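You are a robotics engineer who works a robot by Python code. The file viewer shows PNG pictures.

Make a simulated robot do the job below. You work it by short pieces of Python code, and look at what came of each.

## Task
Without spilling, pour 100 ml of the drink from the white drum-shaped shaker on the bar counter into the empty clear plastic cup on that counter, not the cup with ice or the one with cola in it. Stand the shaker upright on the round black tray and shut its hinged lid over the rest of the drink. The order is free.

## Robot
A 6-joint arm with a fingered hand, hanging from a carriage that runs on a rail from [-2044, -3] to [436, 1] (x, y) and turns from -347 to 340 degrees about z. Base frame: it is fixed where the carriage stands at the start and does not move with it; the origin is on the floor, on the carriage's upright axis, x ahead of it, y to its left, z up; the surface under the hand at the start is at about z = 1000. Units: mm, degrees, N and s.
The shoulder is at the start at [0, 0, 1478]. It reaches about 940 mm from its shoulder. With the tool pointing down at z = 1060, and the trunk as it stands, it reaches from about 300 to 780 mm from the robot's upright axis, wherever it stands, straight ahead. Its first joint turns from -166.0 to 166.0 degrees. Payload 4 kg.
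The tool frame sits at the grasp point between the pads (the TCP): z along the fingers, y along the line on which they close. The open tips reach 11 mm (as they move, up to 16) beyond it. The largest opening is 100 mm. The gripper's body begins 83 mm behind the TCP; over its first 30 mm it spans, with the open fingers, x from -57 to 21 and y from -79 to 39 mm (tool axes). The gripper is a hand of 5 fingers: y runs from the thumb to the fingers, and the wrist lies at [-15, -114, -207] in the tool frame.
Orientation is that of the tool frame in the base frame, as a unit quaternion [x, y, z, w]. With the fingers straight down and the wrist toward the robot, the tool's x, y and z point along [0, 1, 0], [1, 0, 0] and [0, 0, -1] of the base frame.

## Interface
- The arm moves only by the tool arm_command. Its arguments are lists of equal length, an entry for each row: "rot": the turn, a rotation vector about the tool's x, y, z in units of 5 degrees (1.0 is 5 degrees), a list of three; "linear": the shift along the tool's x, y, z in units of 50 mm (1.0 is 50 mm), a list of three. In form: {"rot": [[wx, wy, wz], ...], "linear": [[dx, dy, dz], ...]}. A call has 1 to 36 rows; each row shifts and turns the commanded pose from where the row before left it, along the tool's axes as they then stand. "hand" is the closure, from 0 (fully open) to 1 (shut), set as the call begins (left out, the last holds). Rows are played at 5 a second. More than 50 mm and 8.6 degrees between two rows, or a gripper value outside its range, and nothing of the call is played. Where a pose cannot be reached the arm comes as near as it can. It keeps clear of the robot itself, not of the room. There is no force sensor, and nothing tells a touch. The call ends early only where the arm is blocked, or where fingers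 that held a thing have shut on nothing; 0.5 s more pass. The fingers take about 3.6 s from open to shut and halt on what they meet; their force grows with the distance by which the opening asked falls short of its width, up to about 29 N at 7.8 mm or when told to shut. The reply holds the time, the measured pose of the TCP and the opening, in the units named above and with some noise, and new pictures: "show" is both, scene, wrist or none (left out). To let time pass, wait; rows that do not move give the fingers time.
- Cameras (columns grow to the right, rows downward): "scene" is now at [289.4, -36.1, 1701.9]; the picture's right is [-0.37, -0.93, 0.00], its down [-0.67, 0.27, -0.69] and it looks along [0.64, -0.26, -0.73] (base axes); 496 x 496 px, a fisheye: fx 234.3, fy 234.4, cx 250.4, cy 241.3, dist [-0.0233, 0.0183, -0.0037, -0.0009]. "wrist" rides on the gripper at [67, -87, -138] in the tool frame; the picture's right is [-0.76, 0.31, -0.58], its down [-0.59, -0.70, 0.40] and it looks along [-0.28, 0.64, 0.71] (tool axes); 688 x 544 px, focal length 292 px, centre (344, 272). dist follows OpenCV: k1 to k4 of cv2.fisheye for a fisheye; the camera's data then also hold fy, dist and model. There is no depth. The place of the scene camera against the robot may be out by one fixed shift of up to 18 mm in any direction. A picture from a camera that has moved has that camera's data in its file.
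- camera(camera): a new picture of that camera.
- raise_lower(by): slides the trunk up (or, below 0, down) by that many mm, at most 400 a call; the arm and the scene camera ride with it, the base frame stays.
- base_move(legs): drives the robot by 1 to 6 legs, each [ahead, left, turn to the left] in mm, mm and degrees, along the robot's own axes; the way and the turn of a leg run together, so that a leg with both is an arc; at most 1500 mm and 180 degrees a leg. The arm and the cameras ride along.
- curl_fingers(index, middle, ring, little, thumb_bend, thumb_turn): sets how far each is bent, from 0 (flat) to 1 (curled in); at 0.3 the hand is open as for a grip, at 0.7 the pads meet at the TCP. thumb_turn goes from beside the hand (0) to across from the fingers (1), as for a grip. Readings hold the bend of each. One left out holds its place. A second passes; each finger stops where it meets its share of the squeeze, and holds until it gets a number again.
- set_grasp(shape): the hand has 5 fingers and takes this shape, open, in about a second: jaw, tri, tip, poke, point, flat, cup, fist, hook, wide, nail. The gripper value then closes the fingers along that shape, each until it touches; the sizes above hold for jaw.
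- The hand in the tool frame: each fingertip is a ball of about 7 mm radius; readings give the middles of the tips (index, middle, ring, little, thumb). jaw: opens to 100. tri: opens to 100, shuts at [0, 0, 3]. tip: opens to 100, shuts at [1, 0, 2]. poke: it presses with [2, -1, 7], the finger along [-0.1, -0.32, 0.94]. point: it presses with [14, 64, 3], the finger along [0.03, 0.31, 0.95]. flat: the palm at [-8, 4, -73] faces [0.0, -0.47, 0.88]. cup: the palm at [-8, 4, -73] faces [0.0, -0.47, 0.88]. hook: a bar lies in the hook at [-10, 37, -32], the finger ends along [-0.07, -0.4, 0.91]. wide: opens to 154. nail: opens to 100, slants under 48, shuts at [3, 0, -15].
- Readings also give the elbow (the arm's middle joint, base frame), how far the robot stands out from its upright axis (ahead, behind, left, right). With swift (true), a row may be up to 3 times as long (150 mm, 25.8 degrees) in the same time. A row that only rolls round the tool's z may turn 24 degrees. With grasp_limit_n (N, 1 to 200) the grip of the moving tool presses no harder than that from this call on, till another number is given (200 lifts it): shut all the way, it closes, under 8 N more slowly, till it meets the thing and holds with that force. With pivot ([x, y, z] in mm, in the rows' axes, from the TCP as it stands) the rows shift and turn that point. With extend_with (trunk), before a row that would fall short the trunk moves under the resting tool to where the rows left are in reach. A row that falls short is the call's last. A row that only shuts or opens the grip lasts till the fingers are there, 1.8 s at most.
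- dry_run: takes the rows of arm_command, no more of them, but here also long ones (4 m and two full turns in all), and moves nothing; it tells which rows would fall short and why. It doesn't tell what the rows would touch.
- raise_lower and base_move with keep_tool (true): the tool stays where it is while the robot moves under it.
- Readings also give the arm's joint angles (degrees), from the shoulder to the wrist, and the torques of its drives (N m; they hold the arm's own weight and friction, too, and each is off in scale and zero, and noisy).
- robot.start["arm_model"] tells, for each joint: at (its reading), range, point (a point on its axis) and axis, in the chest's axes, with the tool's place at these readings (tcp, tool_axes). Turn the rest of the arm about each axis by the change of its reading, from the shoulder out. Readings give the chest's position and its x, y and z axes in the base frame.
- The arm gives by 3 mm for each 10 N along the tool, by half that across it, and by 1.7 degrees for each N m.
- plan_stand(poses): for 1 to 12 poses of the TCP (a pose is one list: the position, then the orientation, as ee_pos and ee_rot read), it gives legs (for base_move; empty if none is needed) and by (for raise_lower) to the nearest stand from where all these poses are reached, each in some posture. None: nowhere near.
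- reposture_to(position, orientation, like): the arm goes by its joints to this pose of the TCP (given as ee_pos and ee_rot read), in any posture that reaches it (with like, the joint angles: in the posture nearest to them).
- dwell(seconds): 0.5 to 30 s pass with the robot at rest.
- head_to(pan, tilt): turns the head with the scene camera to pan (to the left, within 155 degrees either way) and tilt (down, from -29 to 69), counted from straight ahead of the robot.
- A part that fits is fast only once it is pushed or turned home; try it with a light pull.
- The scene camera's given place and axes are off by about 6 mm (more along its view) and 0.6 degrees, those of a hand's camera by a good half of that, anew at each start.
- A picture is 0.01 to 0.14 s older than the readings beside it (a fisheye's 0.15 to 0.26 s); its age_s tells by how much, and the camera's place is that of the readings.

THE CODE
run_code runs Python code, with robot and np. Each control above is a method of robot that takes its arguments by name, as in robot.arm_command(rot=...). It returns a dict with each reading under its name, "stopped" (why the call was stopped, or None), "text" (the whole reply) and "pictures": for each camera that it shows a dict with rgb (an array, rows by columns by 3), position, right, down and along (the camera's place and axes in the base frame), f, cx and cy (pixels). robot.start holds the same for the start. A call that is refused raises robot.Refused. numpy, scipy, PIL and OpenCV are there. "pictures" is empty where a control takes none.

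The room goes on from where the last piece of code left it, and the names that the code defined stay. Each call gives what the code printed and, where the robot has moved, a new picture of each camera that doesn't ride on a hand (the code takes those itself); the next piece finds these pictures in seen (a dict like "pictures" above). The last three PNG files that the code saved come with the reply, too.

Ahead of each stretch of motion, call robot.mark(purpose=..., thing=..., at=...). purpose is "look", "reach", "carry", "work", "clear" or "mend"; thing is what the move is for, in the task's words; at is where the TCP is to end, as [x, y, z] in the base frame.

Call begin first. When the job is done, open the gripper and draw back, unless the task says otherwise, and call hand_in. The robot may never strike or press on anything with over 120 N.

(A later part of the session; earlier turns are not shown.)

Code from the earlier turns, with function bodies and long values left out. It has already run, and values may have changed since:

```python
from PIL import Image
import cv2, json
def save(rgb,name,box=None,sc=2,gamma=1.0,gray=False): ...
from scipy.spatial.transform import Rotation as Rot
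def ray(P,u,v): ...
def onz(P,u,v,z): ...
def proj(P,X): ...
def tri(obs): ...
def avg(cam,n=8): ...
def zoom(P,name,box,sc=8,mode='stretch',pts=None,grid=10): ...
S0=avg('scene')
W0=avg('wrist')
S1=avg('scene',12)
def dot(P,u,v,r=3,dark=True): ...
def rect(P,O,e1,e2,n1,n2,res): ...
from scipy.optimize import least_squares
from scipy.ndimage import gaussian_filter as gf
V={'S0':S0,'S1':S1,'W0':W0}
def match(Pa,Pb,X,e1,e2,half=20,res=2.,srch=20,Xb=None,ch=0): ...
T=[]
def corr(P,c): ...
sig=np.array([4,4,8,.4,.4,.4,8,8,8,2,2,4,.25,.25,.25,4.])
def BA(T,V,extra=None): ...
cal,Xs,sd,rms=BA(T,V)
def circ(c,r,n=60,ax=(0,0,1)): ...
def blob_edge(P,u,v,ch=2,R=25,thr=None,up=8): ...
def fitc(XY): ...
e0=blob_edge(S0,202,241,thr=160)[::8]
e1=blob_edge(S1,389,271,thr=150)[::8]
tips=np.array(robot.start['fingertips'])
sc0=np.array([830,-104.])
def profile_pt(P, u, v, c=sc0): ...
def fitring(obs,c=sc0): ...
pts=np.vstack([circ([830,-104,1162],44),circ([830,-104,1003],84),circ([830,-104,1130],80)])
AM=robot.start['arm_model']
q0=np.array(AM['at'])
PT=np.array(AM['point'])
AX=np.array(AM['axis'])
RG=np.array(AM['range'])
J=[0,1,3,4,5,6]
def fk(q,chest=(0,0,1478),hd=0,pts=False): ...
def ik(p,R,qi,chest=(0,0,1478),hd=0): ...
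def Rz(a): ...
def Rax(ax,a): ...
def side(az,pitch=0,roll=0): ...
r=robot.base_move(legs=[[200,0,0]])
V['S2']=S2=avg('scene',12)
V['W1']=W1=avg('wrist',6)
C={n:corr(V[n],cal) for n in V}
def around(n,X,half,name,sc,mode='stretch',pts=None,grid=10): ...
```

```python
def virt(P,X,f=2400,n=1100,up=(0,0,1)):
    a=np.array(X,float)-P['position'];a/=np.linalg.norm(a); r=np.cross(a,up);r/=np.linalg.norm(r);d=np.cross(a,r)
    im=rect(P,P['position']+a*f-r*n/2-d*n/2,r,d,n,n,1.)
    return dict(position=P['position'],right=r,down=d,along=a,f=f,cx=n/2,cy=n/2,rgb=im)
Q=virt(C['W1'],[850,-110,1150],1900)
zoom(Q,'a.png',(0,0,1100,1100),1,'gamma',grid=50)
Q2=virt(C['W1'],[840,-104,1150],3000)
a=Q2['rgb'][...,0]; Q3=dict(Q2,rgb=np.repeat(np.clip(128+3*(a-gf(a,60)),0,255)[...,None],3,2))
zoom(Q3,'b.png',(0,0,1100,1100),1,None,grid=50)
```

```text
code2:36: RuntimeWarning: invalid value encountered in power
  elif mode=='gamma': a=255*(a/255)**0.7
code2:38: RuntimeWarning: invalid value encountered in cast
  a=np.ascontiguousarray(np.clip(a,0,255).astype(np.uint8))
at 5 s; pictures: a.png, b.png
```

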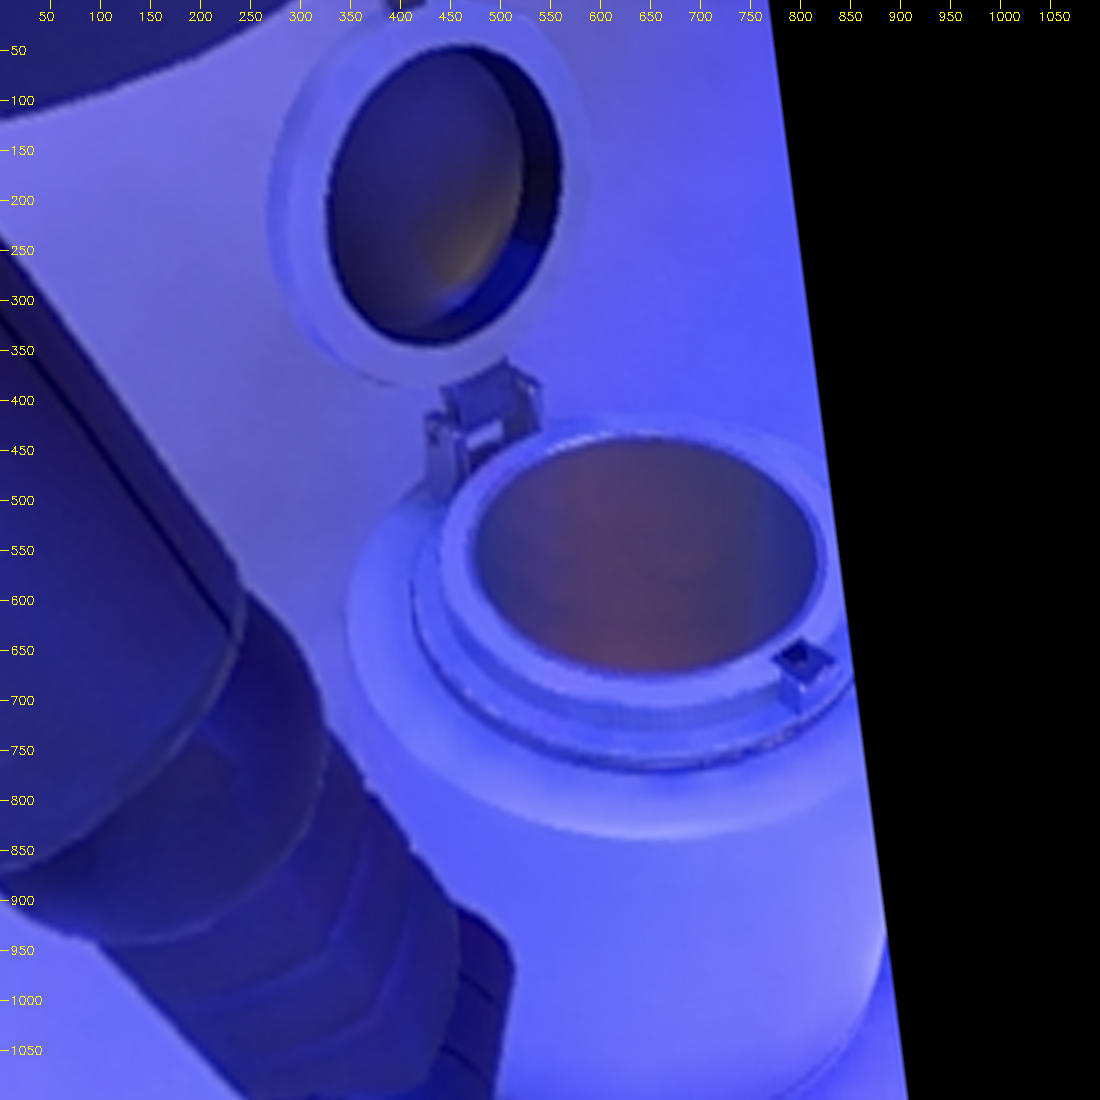

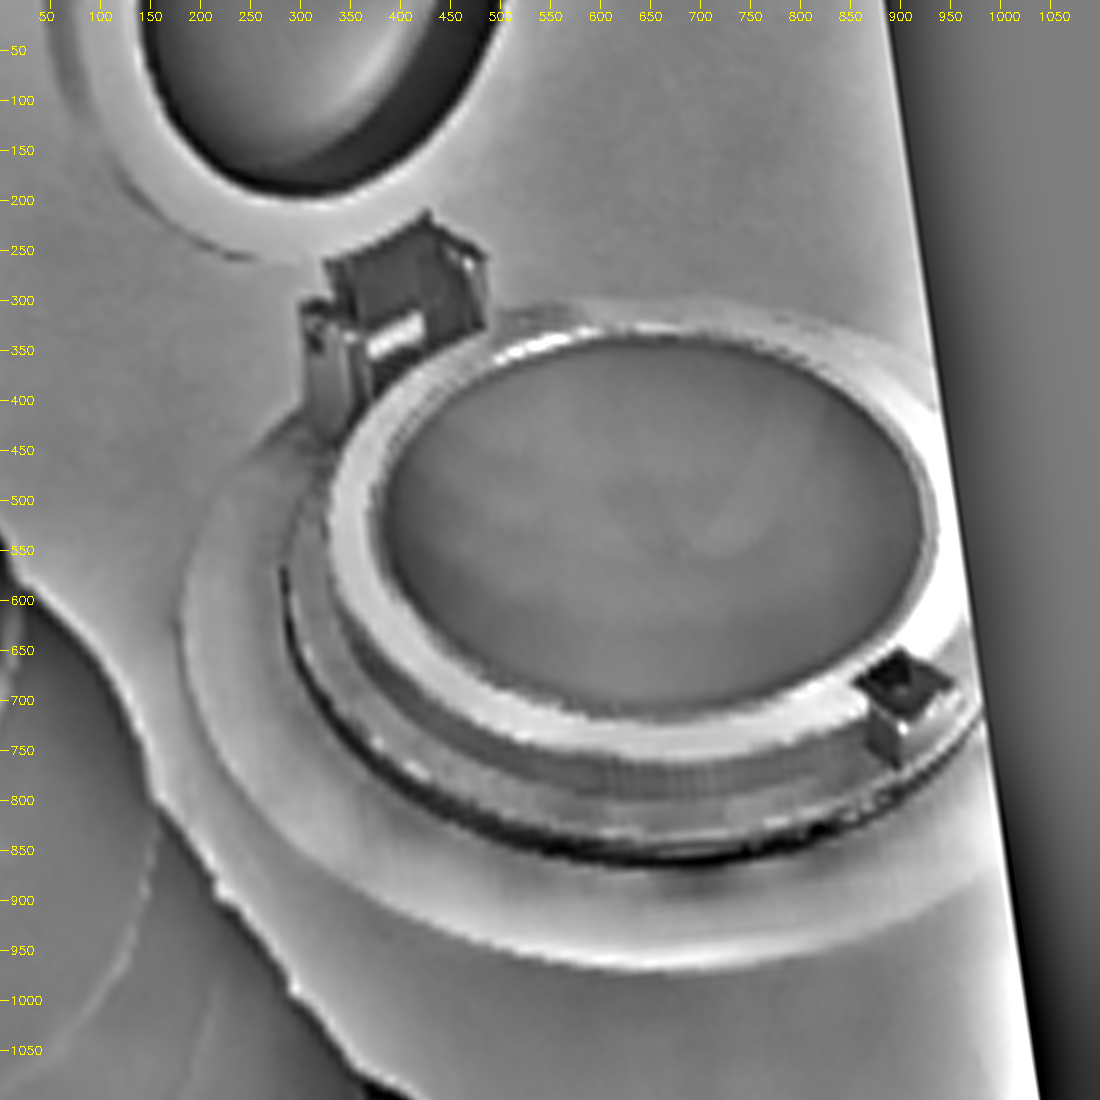

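```python
import warnings; warnings.filterwarnings('ignore')
def visible(P,X,m=12):
    u,v=proj(P,X)[0];H,Wd=P['rgb'].shape[:2]
    if (np.array(X)-P['position'])@P['along']<1: return False
    if P.get('model')=='fisheye' and np.hypot(u-P['cx'],v-P['cy'])>250: return False
    return m<u<Wd-m and m<v<H-m
def addview(n,thr=0.8):
    P=corr(V[n],cal);k0=0
    for (k,t),X in zip(T,Xs):
        if not visible(P,X) or n in t: continue
        ref='W0' if('W0' in t and n[0]=='W') else list(t)[0]
        Pr=corr(V[ref],cal)
        if k=='c': Xr=onz(Pr,*t[ref],X[2]); Y,c=match(Pr,P,Xr,[0,-1,0],[-1,0,0],half=28,srch=6)
        elif k=='w': d=ray(Pr,*t[ref]);Xr=Pr['position']+d*(X[0]-Pr['position'][0])/d[0]; Y,c=match(Pr,P,Xr,[0,-1,0],[0,0,-1],half=16,srch=8)
        else: continue
        if thr<c<0.9999: t[n]=proj(P,Y)[0];k0+=1
    print(n,'tracks',k0)
DV={}
def corr2(n,c=None,dv=None):
    Q=corr(V[n],cal if c is None else c); d=DV.get(n,np.zeros(6)) if dv is None else dv
    Q['position']=Q['position']+d[:3]; R=Rot.from_rotvec(np.radians(d[3:])).as_matrix()
    for k in('right','down','along'):Q[k]=R@Q[k]
    return Q
def BA2():
    global cal,Xs,DV,C
    names=[n for n in V if any(n in t for k,t in T)]; m=16+6*len(names)
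    def f(x):
        c=x[:16]; X=x[m:].reshape(-1,3); dv=x[16:m].reshape(-1,6); r=[c/sig,(dv/[.8,.8,.6,.06,.06,.08]).ravel()]
        for n,d in zip(names,dv):
            idx=[i for i,(k,t) in enumerate(T) if n in t]
            r.append(((proj(corr2(n,c,d),X[idx])-np.array([T[i][1][n] for i in idx]))/0.2).ravel())
        r.append([(X[i,2]-1000-c[15])/0.5 for i,(k,t) in enumerate(T) if k=='c'])
        return np.concatenate(r)
    s=least_squares(f,np.r_[cal,np.ravel([DV.get(n,np.zeros(6)) for n in names]),Xs.ravel()],loss='soft_l1',f_scale=2)
    cal=s.x[:16];Xs=s.x[m:].reshape(-1,3);DV=dict(zip(names,s.x[16:m].reshape(-1,6)));C={n:corr2(n) for n in V}
    print('cal',cal,'\nsd',np.sqrt(np.diag(np.linalg.inv(s.jac.T@s.jac)))[:16],'rms',np.sqrt(np.mean(s.fun**2)),np.abs(s.fun).max()); print(Xs[:4])
addview('S2');addview('W1');BA2()
# ring points in the virtual view (same pixel rays as before)
def fromQ(pts): return [proj(corr(W1,cal_old),Q2['position']+100*ray(Q2,u,v))[0] for u,v in pts]
cal_old=np.array([1.64,-0.09,6.48,0.73,0.27,0.15,2.16,-9.09,-4.24,-0.34,-0.25,-1.29,0.13,-0.14,0.08,0.5])
rings={'inner':[(382,520),(420,610),(500,678),(650,716),(780,692),(890,612),(926,520),(880,425),(780,360),(650,337),(520,368),(420,440)],
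'neck_out':[(329,520),(350,600),(420,682),(520,738),(660,762),(780,747),(850,720),(345,455)],
'neck_base':[(350,640),(420,718),(520,772),(660,798),(780,783),(850,758)],
'collar_top':[(420,775),(520,820),(660,843),(800,824),(880,788),(288,590)],
'collar_bot':[(280,580),(300,680),(360,760),(450,825),(560,860),(680,870),(800,848),(900,800),(960,745)],
'shoulder':[(182,620),(210,740),(290,845),(400,915),(520,955),(680,972),(850,945),(980,875)]}
for k,p in rings.items():
    uv=fromQ(p)
    for z in(1162,1150,1140): print(k,z,fitc(np.array([onz(C['W1'],*x,z) for x in uv])))
e2=blob_edge(S2,213,240,thr=160)[::8]
for z in(1158,1162,1166):
    print(z,[fitc(np.array([onz(C[n],*p,z) for p in e])) for n,e in(('S0',e0),('S1',e1),('S2',e2))])
```

```text
S2 tracks 19
W1 tracks 8
cal [ 1.73  0.05  6.99  0.63  0.28  0.17  5.54 -6.17 -8.28 -0.77  0.28  0.6   0.02 -0.15  0.15  5.39] 
sd [1.25 3.05 3.58 0.09 0.14 0.15 3.75 3.43 4.68 1.98 1.96 3.44 0.16 0.16 0.15 3.48] rms 0.3181076001479102 1.5831639660291719
[[ 604.99  -11.9  1005.29]
 [ 606.32 -262.76 1005.51]
 [ 610.22 -507.31 1005.42]
 [ 635.4   541.69 1005.4 ]]
inner 1162 [ 821.79 -102.67   44.55    0.69]
inner 1150 [ 824.14 -114.77   46.09    0.72]
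inner 1140 [ 826.1  -124.85   47.36    0.74]
neck_out 1162 [ 821.45 -103.18   54.65    0.24]
neck_out 1150 [ 823.79 -115.29   56.53    0.24]
neck_out 1140 [ 825.73 -125.39   58.09    0.25]
neck_base 1162 [819.63 -95.86  54.39   0.13]
neck_base 1150 [ 821.9  -107.72   56.26    0.14]
neck_base 1140 [ 823.8  -117.6    57.82    0.14]
collar_top 1162 [819.89 -92.49  59.89   0.26]
collar_top 1150 [ 822.17 -104.24   61.95    0.27]
collar_top 1140 [ 824.08 -114.02   63.66    0.27]
collar_bot 1162 [819.79 -86.43  59.26   0.28]
collar_bot 1150 [822.08 -97.96  61.29   0.29]
collar_bot 1140 [ 823.98 -107.57   62.99    0.3 ]
shoulder 1162 [818.91 -83.3   75.01   0.24]
shoulder 1150 [821.16 -94.73  77.59   0.25]
shoulder 1140 [ 823.03 -104.25   79.74    0.25]
1158 [array([830.92, -99.15,  43.97,   0.86]), array([ 830.98, -101.17,   44.17,    0.88]), array([826.72, -99.39,  44.8 ,   0.4 ])]
1162 [array([826.91, -98.75,  43.64,   0.85]), array([ 826.86, -100.03,   43.84,    0.88]), array([824.05, -98.96,  44.45,   0.4 ])]
1166 [array([822.89, -98.34,  43.31,   0.84]), array([822.74, -98.89,  43.5 ,   0.87]), array([821.39, -98.52,  44.1 ,   0.39])]
at 5 s; pictures: none, as the robot has not moved
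```

```python
around('S2',[610,-507,1040],28,'a.png',18,grid=5)
ZC=1000+cal[15]
# tray
et=blob_edge(W1,235,232,ch=1,R=110,thr=60,up=2)[::10]
et2=blob_edge(W0,285,180,ch=1,R=85,thr=60,up=2)[::10]
for z in(1005,1015,1025,1035): print(z,fitc(np.array([onz(C['W1'],*p,z) for p in et])),fitc(np.array([onz(C['W0'],*p,z) for p in et2])))
im=rect(C['W1'],[1400,530,ZC+3],[0,-1,0],[-1,0,0],1000,1000,.5); zoom(dict(rgb=np.clip(im,0,255)),'b.png',(0,0,1000,1000),1,'gamma',grid=100)
around('S2',[821,-99,1166],22,'c.png',22,grid=5)
a=S2['rgb'][226:256,196:232].copy(); m=a[...,2]<110; lo=a[m].min(0);hi=np.percentile(a[m],98,axis=0)
zoom(dict(rgb=(S2['rgb']-lo)/(hi-lo)*255),'c.png',(190,220,238,262),22,None,grid=5)
```

```text
1005 [1146.62  281.84  183.26    2.36] [1149.16  281.23  186.56    3.55]
1015 [1138.85  281.19  179.64    2.31] [1137.33  280.6   182.87    3.48]
1025 [1131.08  280.54  176.02    2.26] [1125.5   279.97  179.19    3.41]
1035 [1123.31  279.89  172.39    2.22] [1113.68  279.34  175.51    3.34]
at 5 s; pictures: a.png, b.png, c.png
```

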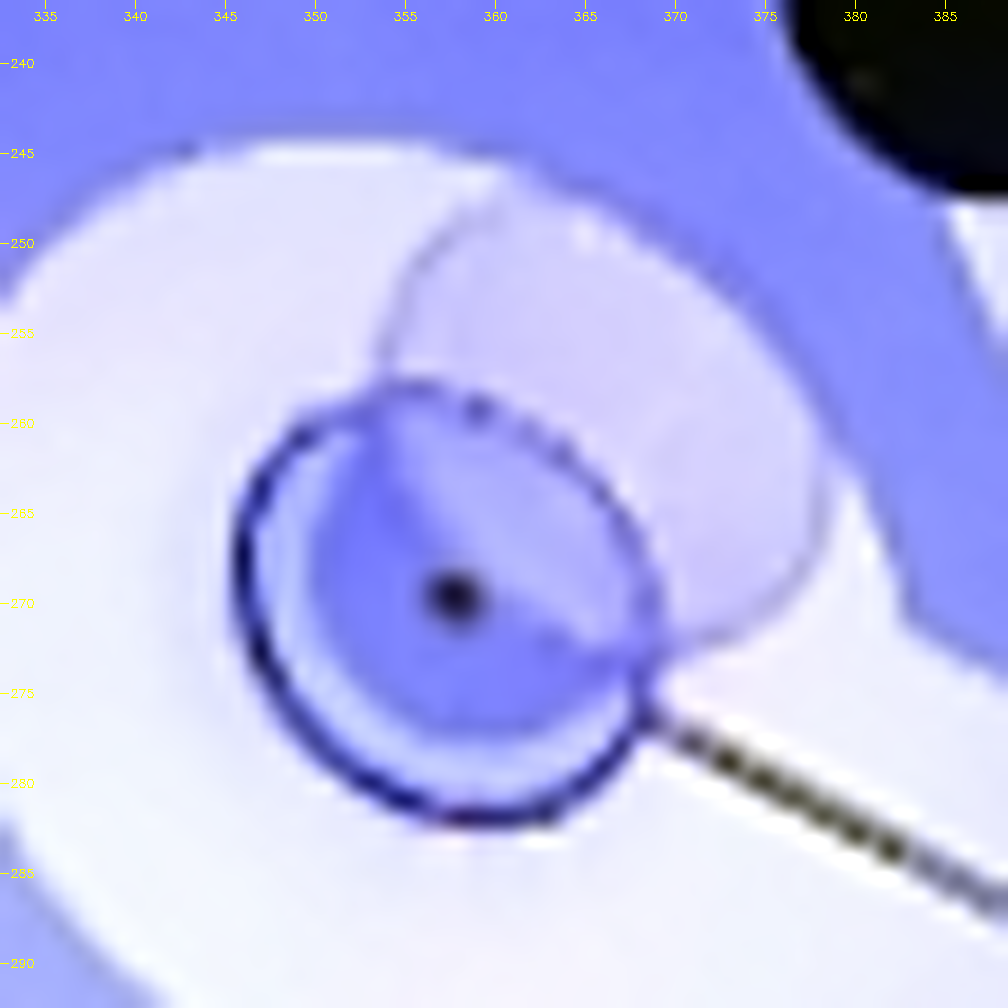

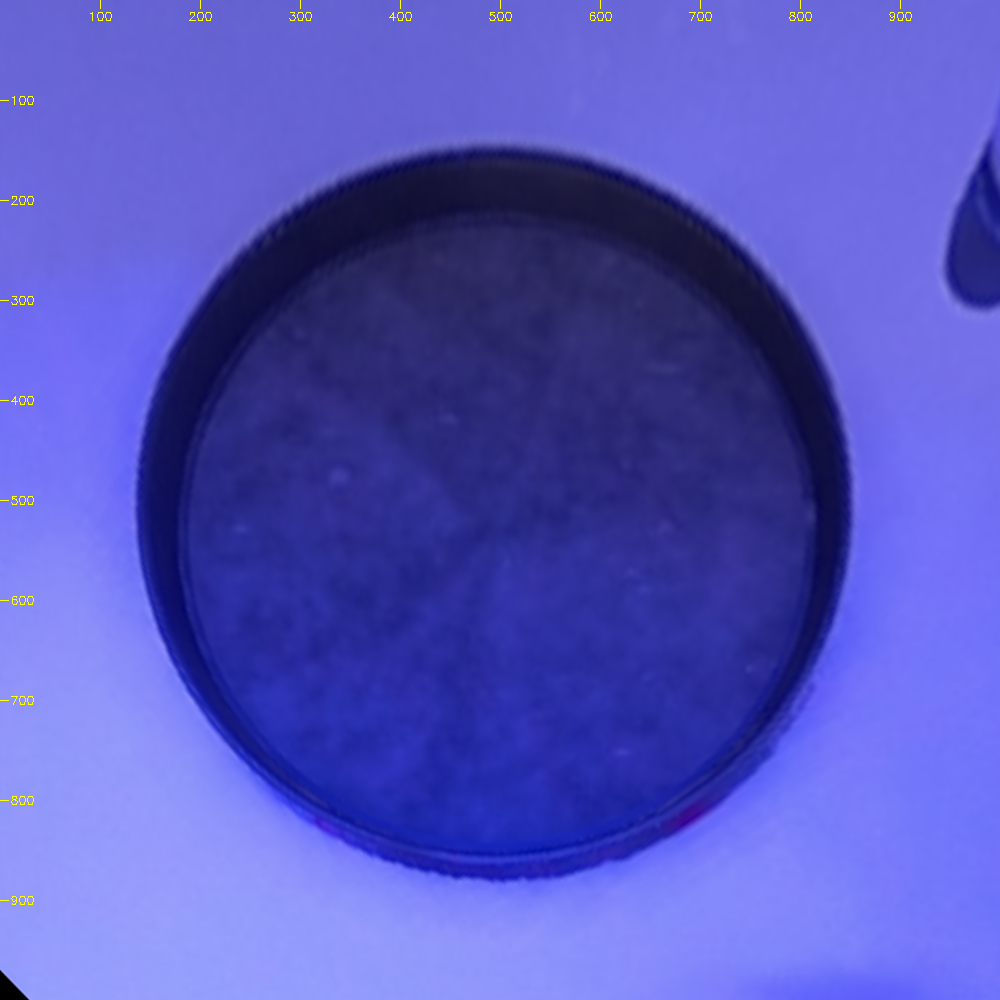

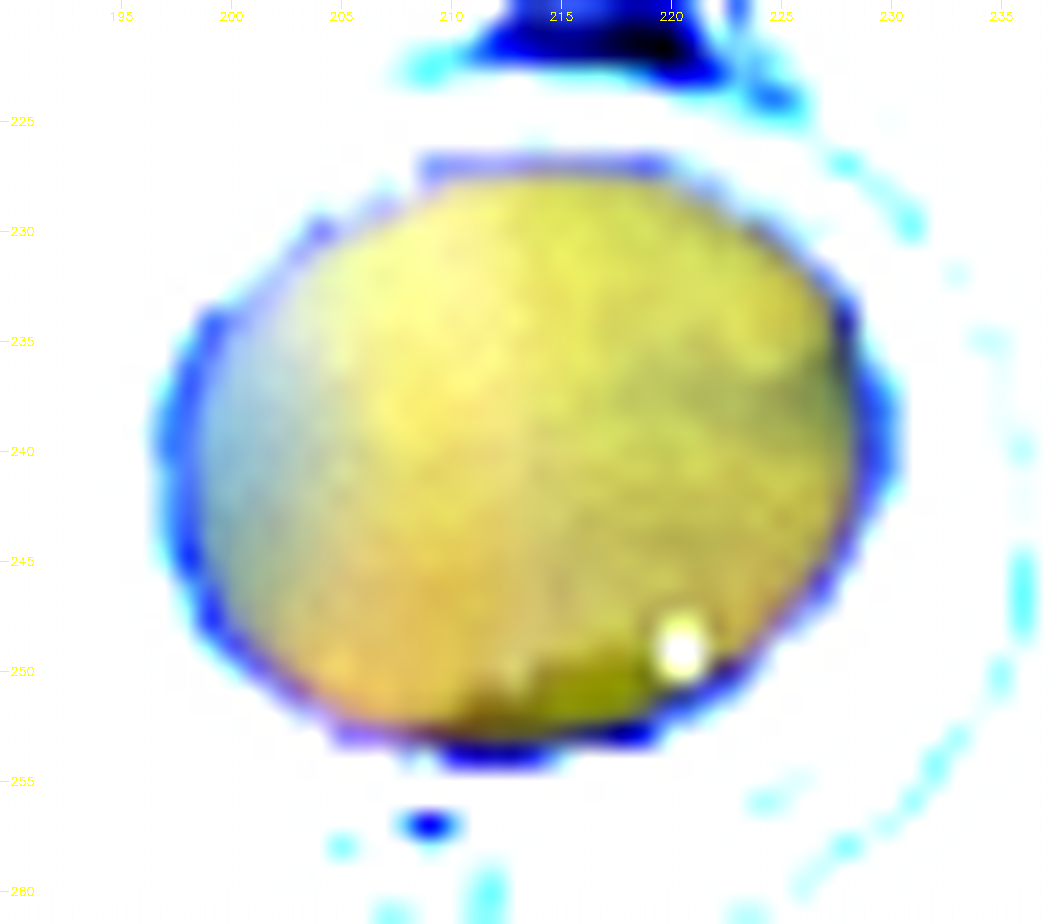

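```python
sc0=np.array([821.5,-98.7]); ZL=1166.
print([(z,round(np.linalg.norm(onz(C['S2'],216.5,249.5,z)[:2]-sc0),1)) for z in range(1030,1080,10)])
rim={'S2':[(354,256),(355.5,251.5),(359,248.3),(378.3,264),(377,268.5),(373,271.7),(368,273),(363,272),(354.3,262)],
'S0':[(329.5,260.5),(327.7,265),(328.2,271),(332,276.3),(338,279),(344,279),(349,276),(351.2,271)],
'S1':[(448,379),(452,374.5),(457,372.7),(461,374.7),(464,380),(446.3,386),(451,398.5),(455,399)]}
for z in(1075,1085,1095,1105): print(z,[fitc(np.array([onz(C[n],*p,z) for p in e])) for n,e in rim.items()])
print('bottom',fitc(np.array([onz(C['S2'],*p,ZC) for p in[(350.2,264),(349.6,268),(351,272.5),(354,276),(359,277.7),(363,276.7)]])),fitc(np.array([onz(C['S0'],*p,ZC) for p in[(325.8,276),(326,280),(329,284.5),(334,286.3),(338,285.5)]])))
def Q1(u,v): return proj(corr(W1,cal_old),Q['position']+100*ray(Q,u,v))[0]
print('tab',tri([(C['S0'],206,193.4),(C['S1'],421.7,235.5),(C['S2'],214.5,181.8),(C['W1'],517.5,449.7)]))
print('catch',onz(C['W1'],*fromQ([(902,682)])[0],ZL), 'pin',[onz(C['W1'],*fromQ([(316,335)])[0],z) for z in(1166,1172,1178)])
# hand model
def handpts():
    P=[]
    ax=np.array([0,.6,.8]);w=np.array([-15,-114,-207.])
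    for s in range(-40,131,10): P.append(circ(w+s*ax,42 if s<40 else 38,24,ax))
    for x in(-58,-40,-20,0,24):
        for y,z in[(-79,-100),(-50,-83),(-20,-80),(10,-75),(39,-83),(39,-100),(50,-60),(55,-35)]: P.append([[x,y,z]])
    P.append(circ([67,-87,-138],25,16));
    return np.vstack(P)
HP=handpts()
def down(psi,tilt=0,g=None):
    g=psi if g is None else g
    R=Rz(psi)@np.array([[0,1,0],[1,0,0],[0,0,-1.]])
    return Rax(Rz(g)@[0,1,0],tilt)@R
def liddist(X,c=sc0,hz=-31):
    h=Rz(hz)@[1,0,0];t=Rz(hz)@[0,1,0]; up=np.cos(np.radians(10))*np.array([0,0,1])+np.sin(np.radians(10))*h; nn=np.cross(t,up)
    cc=np.r_[c,ZL+74]+h*80; d=X-cc; a=np.abs(d@nn)-13; rr=np.hypot(d@t,d@up)-56
    return np.where((a<0)&(rr<0),np.maximum(a,rr),np.hypot(np.clip(a,0,None),np.clip(rr,0,None)))
def grasp(g,yaw,tilt,depth):
    R=down(g+yaw,tilt,g); th=np.r_[sc0,ZL-depth]+37*(Rz(g)@[1,0,0]); return th-R@[0,-27,5],R
for g in(50,60,70,80):
  for tilt in(0,10):
    p,R=grasp(g,12,tilt,60); cl=min(liddist(HP@R.T+p+[0,0,dz]).min() for dz in range(0,120,10))
    o=[]
    for ch in((204,0,1560),(204,0,1645)):
        q,e=ik(p,R,[10,60,0,30,-50,-50,0],ch); o.append((q.round(),round(e,1)))
    print(g,tilt,round(cl),round(liddist(HP@R.T+p).min()),o)
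for g in(-115,-125,-135):
  for tilt in(0,10):
    p,R=grasp(g,12,tilt,60); cl=min(liddist(HP@R.T+p+[0,0,dz]).min() for dz in range(0,120,10))
    o=[]
    for ch in((260,0,1560),(260,0,1645)):
        q,e=ik(p,R,[10,60,0,30,50,-50,100],ch); o.append((q.round(),round(e,1)))
    print(g,tilt,round(cl),round(liddist(HP@R.T+p).min()),o)
```

```text
[(1030, np.float64(52.2)), (1040, np.float64(46.1)), (1050, np.float64(40.0)), (1060, np.float64(33.9)), (1070, np.float64(27.7))]
1075 [array([ 609.88, -507.22,   44.97,    0.78]), array([ 609.16, -505.55,   44.9 ,    1.18]), array([ 611.75, -508.  ,   46.39,    1.36])]
1085 [array([ 607.8 , -499.44,   44.21,    0.77]), array([ 604.1 , -498.06,   44.17,    1.16]), array([ 606.45, -498.87,   45.64,    1.34])]
1095 [array([ 605.72, -491.66,   43.46,    0.76]), array([ 599.04, -490.57,   43.44,    1.14]), array([ 601.15, -489.74,   44.88,    1.32])]
1105 [array([ 603.63, -483.87,   42.7 ,    0.74]), array([ 593.97, -483.07,   42.71,    1.12]), array([ 595.84, -480.62,   44.12,    1.3 ])]
bottom [ 612.15 -509.57   32.41    0.35] [ 613.06 -506.69   31.      0.56]
tab (array([ 895.49, -144.65, 1288.4 ]), [array([0., 0.]), array([-0., -0.]), array([ 0.1, -0.2]), array([-0.3,  0.1])])
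catch [ 775.7   -71.32 1166.  ] pin [array([ 888.5, -128.4, 1166. ]), array([ 886.15, -121.84, 1172.  ]), array([ 883.8 , -115.27, 1178.  ])]
50 0 -5 -5 [(array([ 20.,  68.,   0.,   2., -58., -46., -31.]), np.float64(8.6)), (array([ 19.,  60.,   0.,   5., -50., -42., -39.]), np.float64(29.8))]
50 10 -7 -7 [(array([ 16.,  69.,   0.,   2., -50., -54., -32.]), np.float64(12.5)), (array([ 15.,  61.,   0.,   5., -42., -50., -40.]), np.float64(32.4))]
60 0 -6 -6 [(array([ 20.,  68.,   0.,   2., -63., -48., -35.]), np.float64(20.5)), (array([ 19.,  61.,   0.,   4., -54., -44., -45.]), np.float64(40.2))]
60 10 -5 -5 [(array([ 16.,  69.,   0.,   2., -55., -57., -37.]), np.float64(19.1)), (array([ 15.,  62.,   0.,   4., -45., -52., -47.]), np.float64(37.5))]
70 0 -5 -5 [(array([ 20.,  68.,   0.,   2., -68., -51., -39.]), np.float64(32.0)), (array([ 19.,  62.,   0.,   2., -57., -48., -51.]), np.float64(49.9))]
70 10 0 0 [(array([ 16.,  69.,   0.,   2., -59., -59., -42.]), np.float64(25.2)), (array([ 15.,  63.,   0.,   2., -47., -55., -54.]), np.float64(41.9))]
80 0 -4 -4 [(array([ 19.,  68.,   0.,   2., -73., -55., -43.]), np.float64(43.0)), (array([ 19.,  62.,   0.,   2., -61., -52., -56.]), np.float64(58.9))]
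80 10 6 6 [(array([ 16.,  69.,   0.,   2., -64., -62., -47.]), np.float64(30.7)), (array([ 15.,  63.,   0.,   2., -50., -58., -61.]), np.float64(45.4))]
-115 0 -5 -5 [(array([ -3.,  65.,   0.,   5.,  84., -54.,  30.]), np.float64(26.7)), (array([ -3.,  51.,   0.,  20.,  80., -54.,  32.]), np.float64(0.0))]
-115 10 -6 -6 [(array([  1.,  60.,   0.,  18.,  84., -63.,  22.]), np.float64(40.8)), (array([  0.,  44.,   0.,  38.,  83., -63.,  22.]), np.float64(0.0))]
-125 0 -12 -12 [(array([ -3.,  65.,   0.,   2.,  84., -58.,  38.]), np.float64(21.8)), (array([ -3.,  59.,   0.,   2.,  73., -56.,  52.]), np.float64(1.3))]
-125 10 -8 -8 [(array([ -0.,  64.,   0.,   8.,  84., -64.,  34.]), np.float64(37.7)), (array([ -0.,  47.,   0.,  30.,  84., -64.,  33.]), np.float64(3.2))]
-135 0 -13 -12 [(array([ -2.,  65.,   0.,   2.,  84., -61.,  46.]), np.float64(34.4)), (array([ -3.,  59.,   0.,   2.,  77., -60.,  56.]), np.float64(12.4))]
-135 10 -8 -8 [(array([ -0.,  67.,   0.,   2.,  84., -67.,  45.]), np.float64(32.4)), (array([ -1.,  51.,   0.,  22.,  84., -66.,  44.]), np.float64(3.7))]
at 5 s; pictures: none, as the robot has not moved
```

```python
def handpts():
    P=[]
    ax=np.array([0,.6,.8]);w=np.array([-15,-114,-207.])
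    for s in range(-40,111,10): P.append(circ(w+s*ax,np.sqrt(max(42**2-s*s,1)) if s<20 else 36,24,ax))
    for x in(-58,-40,-20,0,24):
        for y,z in[(-50,-100),(-50,-127),(-10,-127),(-20,-85),(10,-72),(39,-83),(39,-100),(50,-60),(55,-35)]: P.append([[x,y,z]])
    P.append(circ([67,-87,-138],25,16));P.append([[0,-79,-100],[-20,-70,-90]])
    return np.vstack(P)
HP=handpts()
def cyl(X,cc,nn,r,h):
    d=X-cc;a=np.abs(d@nn)-h; rr=np.linalg.norm(d-np.outer(d@nn,nn),axis=1)-r
    return np.where((a<0)&(rr<0),np.maximum(a,rr),np.hypot(np.clip(a,0,None),np.clip(rr,0,None)))
def liddist(X,c=None,hz=-31):
    c=sc0 if c is None else c
    h=Rz(hz)@[1,0,0]; nn=np.cos(np.radians(10))*h-np.sin(np.radians(10))*np.array([0,0,1])
    cc=np.r_[c,ZL+74]+h*71
    return np.minimum(cyl(X,cc,nn,43,7),cyl(X,cc+12*nn,nn,56,6))
def grasp(g,yaw,tilt,lean,depth,c=None,zl=None):
    c=sc0 if c is None else c; zl=ZL if zl is None else zl
    R=Rax(Rz(g)@[1,0,0],-lean)@down(g+yaw,tilt,g); th=np.r_[c,zl-depth]+35*(Rz(g)@[1,0,0]); return th-R@[0,-27,5],R
for g in(60,70,80):
  for tilt,lean in((5,0),(5,6),(10,6),(5,12)):
    p,R=grasp(g,12,tilt,lean,60); cl=min(liddist(HP@R.T+p+[0,0,dz]).min() for dz in range(0,200,10))
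    o=[]
    for ch in((204,0,1478),(280,0,1478),(280,0,1560)):
        for dz in(0,120):
            q,e=ik(p+[0,0,dz],R,[10,60,0,30,-50,-50,0],ch); o.append(str(q[[3,4,5]].round())+' %.0f'%e)
    print(g,tilt,lean,'clear',round(cl),o)
```

```text
60 5 0 clear 0 ['[  2. -71. -56.] 10', '[  2. -84. -58.] 15', '[  4. -84. -58.] 34', '[  2. -84. -60.] 70', '[ 24. -84. -58.] 13', '[  2. -84. -59.] 41']
60 5 6 clear 10 ['[ 20. -80. -58.] 0', '[  4. -84. -59.] 8', '[ 12. -84. -59.] 53', '[  2. -84. -61.] 73', '[ 36. -84. -59.] 25', '[  2. -84. -59.] 58']
60 10 6 clear 13 ['[ 19. -76. -63.] 0', '[  5. -84. -64.] 4', '[ 14. -84. -64.] 50', '[  2. -84. -66.] 67', '[ 37. -84. -64.] 22', '[  5. -84. -64.] 55']
60 5 12 clear 23 ['[ 35. -84. -60.] 5', '[ 10. -84. -60.] 27', '[ 24. -84. -60.] 70', '[  2. -84. -61.] 84', '[ 53. -84. -60.] 29', '[ 10. -84. -60.] 77']
70 5 0 clear 8 ['[  2. -76. -58.] 21', '[  2. -84. -60.] 40', '[  2. -84. -60.] 31', '[  2. -84. -62.] 87', '[ 14. -84. -59.] 11', '[  2. -84. -60.] 48']
70 5 6 clear 18 ['[  4. -75. -58.] 0', '[  2. -84. -59.] 19', '[  2. -84. -59.] 47', '[  2. -84. -62.] 84', '[ 22. -84. -59.] 27', '[  2. -84. -60.] 55']
70 10 6 clear 23 ['[  9. -75. -63.] 0', '[  2. -84. -64.] 12', '[  5. -84. -64.] 47', '[  2. -84. -66.] 78', '[ 26. -84. -64.] 26', '[  2. -84. -64.] 53']
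70 5 12 clear 29 ['[ 24. -84. -59.] 8', '[  2. -84. -59.] 21', '[  8. -84. -59.] 66', '[  2. -84. -61.] 89', '[ 37. -84. -59.] 39', '[  2. -84. -59.] 71']
80 5 0 clear 7 ['[  2. -82. -60.] 31', '[  2. -84. -62.] 64', '[  2. -84. -62.] 42', '[  2. -84. -64.] 107', '[  6. -84. -61.] 6', '[  2. -84. -63.] 64']
80 5 6 clear 26 ['[  2. -79. -59.] 9', '[  2. -84. -61.] 44', '[  2. -84. -61.] 46', '[  2. -84. -63.] 101', '[ 12. -84. -60.] 24', '[  2. -84. -62.] 63']
80 10 6 clear 32 ['[  2. -75. -63.] 4', '[  2. -84. -65.] 35', '[  2. -84. -65.] 45', '[  2. -84. -68.] 93', '[ 17. -84. -65.] 27', '[  2. -84. -66.] 58']
80 5 12 clear 38 ['[ 13. -84. -59.] 6', '[  2. -84. -60.] 32', '[  2. -84. -59.] 60', '[  2. -84. -62.] 100', '[ 20. -84. -59.] 41', '[  2. -84. -60.] 71']
at 5 s; pictures: none, as the robot has not moved
```

```python
def pose(r=None):
    r=r or robot.camera(camera='wrist'); return np.array(r['ee_pos']),Rot.from_quat(r['ee_rot']).as_matrix()
last=r
p1,R1=pose(last)
WT={k:(R1.T@(C['W1'][k]-p1) if k=='position' else R1.T@C['W1'][k]) for k in('position','right','down','along')}; WT.update(f=W1['f'],cx=344,cy=272,rgb=W1['rgb'])
print({k:v for k,v in WT.items() if k!='rgb'})
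ims=[]
for par in((62,12,10,6,60),(55,10,10,12,60),(65,12,10,3,60),(60,15,12,6,55)):
    p,R=grasp(*par); im=np.ascontiguousarray((255*(W1['rgb']/255)**.7).astype(np.uint8))
    for X,col in((circ([*sc0,ZL],44.5,200),(255,255,0)),(circ([*sc0,ZL-22],81,200),(255,255,255)),(circ([*sc0,1048],41,200),(255,0,0)),(circ([*sc0,1028],40,200),(0,255,0))):
        for u,v in proj(WT,(X-p)@R):
            if abs(u)<2000 and abs(v)<2000: cv2.circle(im,(int(u),int(v)),1,col,-1)
    ims.append(im)
    print(par,'clear',round(min(liddist(HP@R.T+p+[0,0,dz]).min() for dz in range(0,200,10))),p)
    for cz in(1478,1510,1540,1570):
        print('  ',cz,[str(q[[3,4]].round())+'%.0f'%e for q,e in(ik(p+[0,0,dz],R,[10,60,0,30,-50,-50,0],(204,0,cz)) for dz in(0,40,80,120,160))])
Image.fromarray(np.vstack([np.hstack(ims[:2]),np.hstack(ims[2:])])).save('a.png')
print(robot.camera(camera='wrist').keys())
```

```text
{'position': array([  65.49,  -87.61, -135.38]), 'right': array([-0.76,  0.31, -0.58]), 'down': array([-0.59, -0.7 ,  0.4 ]), 'along': array([-0.28,  0.64,  0.71]), 'f': 291.6, 'cx': 344, 'cy': 272}
(62, 12, 10, 6, 60) clear 15 [ 845.59  -41.43 1105.75]
   1478 ['[ 17. -76.]0', '[ 16. -83.]0', '[ 10. -84.]3', '[  4. -84.]3', '[  2. -84.]12']
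   1510 ['[ 16. -70.]0', '[ 17. -78.]0', '[ 15. -84.]0', '[  9. -84.]3', '[  3. -84.]3']
   1540 ['[ 13. -63.]0', '[ 16. -72.]0', '[ 17. -79.]0', '[ 14. -84.]1', '[  7. -84.]3']
   1570 ['[  2. -50.]0', '[ 14. -65.]0', '[ 17. -74.]0', '[ 16. -81.]0', '[ 12. -84.]2']
(55, 10, 10, 12, 60) clear 20 [ 853.28  -45.2  1105.33]
   1478 ['[ 41. -82.]0', '[ 35. -84.]11', '[ 27. -84.]21', '[ 18. -84.]25', '[ 11. -84.]26']
   1510 ['[ 41. -75.]0', '[ 41. -84.]0', '[ 34. -84.]14', '[ 25. -84.]22', '[ 17. -84.]26']
   1540 ['[ 41. -68.]0', '[ 41. -78.]0', '[ 39. -84.]4', '[ 31. -84.]16', '[ 23. -84.]23']
   1570 ['[ 39. -60.]0', '[ 41. -70.]0', '[ 41. -80.]0', '[ 38. -84.]7', '[ 29. -84.]18']
(65, 12, 10, 3, 60) clear 13 [ 842.55  -40.24 1106.04]
   1478 ['[  2. -68.]4', '[  2. -74.]4', '[  2. -81.]6', '[  2. -84.]12', '[  2. -84.]29']
   1510 ['[  2. -63.]5', '[  2. -69.]4', '[  2. -76.]4', '[  2. -82.]7', '[  2. -84.]15']
   1540 ['[  2. -58.]8', '[  2. -65.]5', '[  2. -71.]4', '[  2. -77.]5', '[  2. -83.]7']
   1570 ['[  2. -54.]13', '[  2. -60.]7', '[  2. -66.]4', '[  2. -72.]4', '[  2. -79.]5']
(60, 15, 12, 6, 55) clear 15 [ 846.3   -41.95 1109.74]
   1478 ['[ 12. -72.]0', '[ 10. -78.]0', '[  6. -81.]0', '[  2. -83.]2', '[  2. -84.]16']
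   1510 ['[ 11. -66.]0', '[ 11. -74.]0', '[  9. -79.]0', '[  5. -81.]0', '[  2. -84.]3']
   1540 ['[  7. -58.]0', '[ 11. -68.]0', '[ 11. -75.]0', '[  9. -80.]0', '[  4. -81.]0']
   1570 ['[  2. -49.]3', '[  9. -61.]0', '[ 12. -70.]0', '[ 11. -77.]0', '[  8. -80.]0']
dict_keys(['stopped', 'text', 'taken', 'pictures'])
at 5 s; pictures: a.png
```

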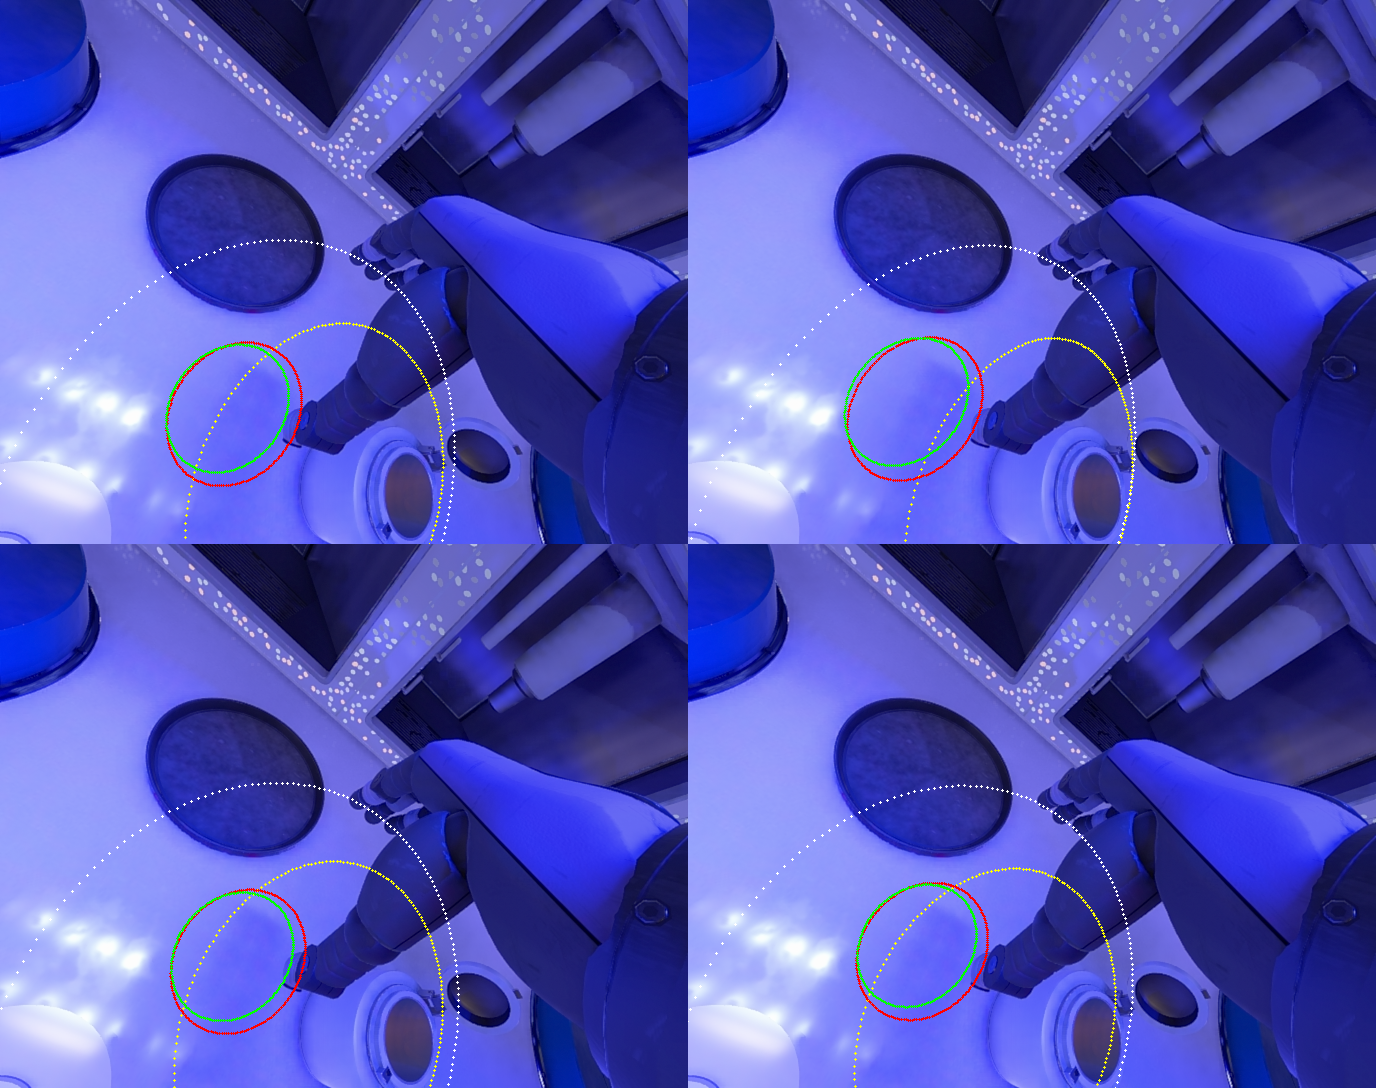

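```python
def onx(P,u,v,x):
    d=ray(P,u,v);return P['position']+d*(x-P['position'][0])/d[0]
for x in(0,-8):
  print('inner',[onx(WT,u,v,x)[1:].round().tolist() for u,v in[(445,268),(400,289),(365,330),(357,360),(345,380),(315,402),(285,420)]])
  print('outer',[onx(WT,u,v,x)[1:].round().tolist() for u,v in[(472,357),(400,408),(375,422),(345,443),(335,453)]])
GP=(60,12,10,8,60)
pg,Rg=grasp(*GP); ch=(203.8,-0.2,1568)
for dz in(0,40,80,120,150,180):
    print(dz,ik(pg+[0,0,dz],Rg,[10,60,0,30,-50,-50,0],ch))
ppre=pg+[-5,12,150]; Rpre=Rz(-8)@Rg
qpre,e=ik(ppre,Rpre,[10,60,0,30,-50,-50,0],ch);print(qpre,e)
qa=np.array(last['joint angles']); HT=np.vstack([HP,tips])
for s in np.linspace(0,1,15):
    p,R,Pj=fk(qa+(qpre-qa)*s,ch,pts=True); X=HT@R.T+p
    print(round(s,2),p.round(),'lid',round(liddist(X).min()),'drum',round(cyl(X,np.r_[sc0,1085],np.array([0,0,1.]),83,81).min()),'elbow',Pj[2].round())
```

```text
inner [[5.0, -73.0], [6.0, -47.0], [-12.0, -27.0], [-29.0, -28.0], [-38.0, -23.0], [-46.0, -3.0], [-53.0, 23.0]]
outer [[-40.0, -87.0], [-53.0, -62.0], [-57.0, -51.0], [-63.0, -37.0], [-67.0, -33.0]]
inner [[17.0, -66.0], [18.0, -36.0], [-2.0, -14.0], [-21.0, -15.0], [-31.0, -10.0], [-41.0, 13.0], [-49.0, 42.0]]
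outer [[-34.0, -81.0], [-48.0, -53.0], [-53.0, -41.0], [-60.0, -25.0], [-64.0, -20.0]]
0 (array([ 16.09,  60.19,   0.  ,  20.31, -59.49, -60.2 , -31.94]), np.float64(4.970339140886154e-13))
40 (array([ 16.63,  61.99,   0.  ,  24.27, -69.55, -62.74, -21.11]), np.float64(1.6728736278821353e-12))
80 (array([ 16.93,  65.19,   0.  ,  25.35, -78.05, -63.95, -11.94]), np.float64(3.3339747838353714e-13))
120 (array([ 17.02,  69.61,   0.  ,  23.65, -84.  , -64.4 ,  -5.48]), np.float64(1.483406064271501))
150 (array([ 16.96,  74.69,   0.  ,  17.96, -84.  , -64.45,  -5.59]), np.float64(6.6997892030357))
180 (array([ 16.94,  79.7 ,   0.  ,  12.49, -84.  , -64.46,  -5.73]), np.float64(9.607088323314457))
[ 15.61  72.03   0.    23.98 -84.   -65.94   4.4 ] 18.141647418112328
0.0 [ 841.  184. 1465.] lid 323 drum 351 elbow [ 536.   87. 1422.]
0.07 [ 861.  164. 1454.] lid 304 drum 335 elbow [ 541.   75. 1427.]
0.14 [ 878.  144. 1441.] lid 285 drum 312 elbow [ 545.   62. 1431.]
0.21 [ 893.  125. 1427.] lid 267 drum 290 elbow [ 549.   50. 1436.]
0.29 [ 906.  106. 1412.] lid 248 drum 269 elbow [ 553.   37. 1441.]
0.36 [ 915.   87. 1396.] lid 219 drum 248 elbow [ 555.   24. 1446.]
0.43 [ 922.   69. 1379.] lid 191 drum 228 elbow [ 558.   10. 1450.]
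0.5 [ 925.   52. 1361.] lid 164 drum 208 elbow [ 559.   -3. 1455.]
0.57 [ 925.   36. 1343.] lid 139 drum 189 elbow [ 561.  -17. 1460.]
0.64 [ 922.   21. 1326.] lid 115 drum 171 elbow [ 561.  -30. 1465.]
0.71 [ 915.    7. 1308.] lid 93 drum 153 elbow [ 561.  -44. 1470.]
0.79 [ 906.   -5. 1292.] lid 74 drum 138 elbow [ 560.  -57. 1474.]
0.86 [ 892.  -16. 1277.] lid 62 drum 122 elbow [ 559.  -71. 1479.]
0.93 [ 876.  -25. 1263.] lid 60 drum 104 elbow [ 557.  -85. 1484.]
1.0 [ 858.  -32. 1252.] lid 65 drum 87 elbow [ 555.  -98. 1489.]
at 5 s; pictures: none, as the robot has not moved
```

```python
qpre=np.array([16.5,73,0,19,-81,-64,-6.])
ppre,Rpre=fk(qpre,ch); print(ppre,np.degrees(Rot.from_matrix(Rg.T@Rpre).as_rotvec()),min(liddist(HT@R.T+p).min() for p,R in(fk(qa+(qpre-qa)*s,ch) for s in np.linspace(0,1,20))))
robot.mark(purpose='reach',thing='white drum-shaped shaker',at=ppre.round().tolist())
r=robot.raise_lower(by=90)
last=r=robot.reposture_to(position=ppre.tolist(),orientation=Rot.from_matrix(Rpre).as_quat().tolist(),like=qpre.tolist()); print(r['text'])
V['S3']=S3=avg('scene',10); V['W2']=W2=avg('wrist',6)
zoom(W2,'b.png',(0,0,688,544),2,'gamma',grid=50)
around('S3',[830,-70,1230],70,'a.png',9,'gamma')
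```

```text
[ 856.85  -37.78 1241.67] [-0.25  1.5   1.72] 48.4970556075906
time_s: 9.6
ee_pos: [857.3, -36.4, 1242.3]
ee_rot: [0.178, 0.978, -0.103, 0.024]
opening: 99.9
shape: jaw
bend: [0.3, 0.3, 0.3, 0.3, 0.3, 0.98]
fingertips: [[6.1, 55.3, 0.1], [-10.6, 57.0, 3.7], [-28.0, 57.2, -0.8], [-42.4, 52.5, -20.8], [-0.4, -58.3, 3.1]]
joint angles: [16.4, 72.9, 0.0, 19.4, -81.5, -64.2, -5.3]
joint torques: [0.97, 25.59, 0.33, 7.26, 0.09, 0.73, -0.08]
elbow: [555.5, -103.8, 1495.9]
trunk travel left (down, up): [-520.0, 80.0]
robot x, y, heading: [204.0, -2.8, -0.2]
stands out: [721.0, 94.0, 94.0, 224.0]
chest position: [204.4, -0.2, 1566.5]
chest axes: [[1.0, -0.0017, 0.0], [0.0017, 1.0, 0.0], [0.0, 0.0, 1.0]]
head pan, tilt: [-25.0, 58.1]
at 10 s; pictures: scene, b.png, a.png
```

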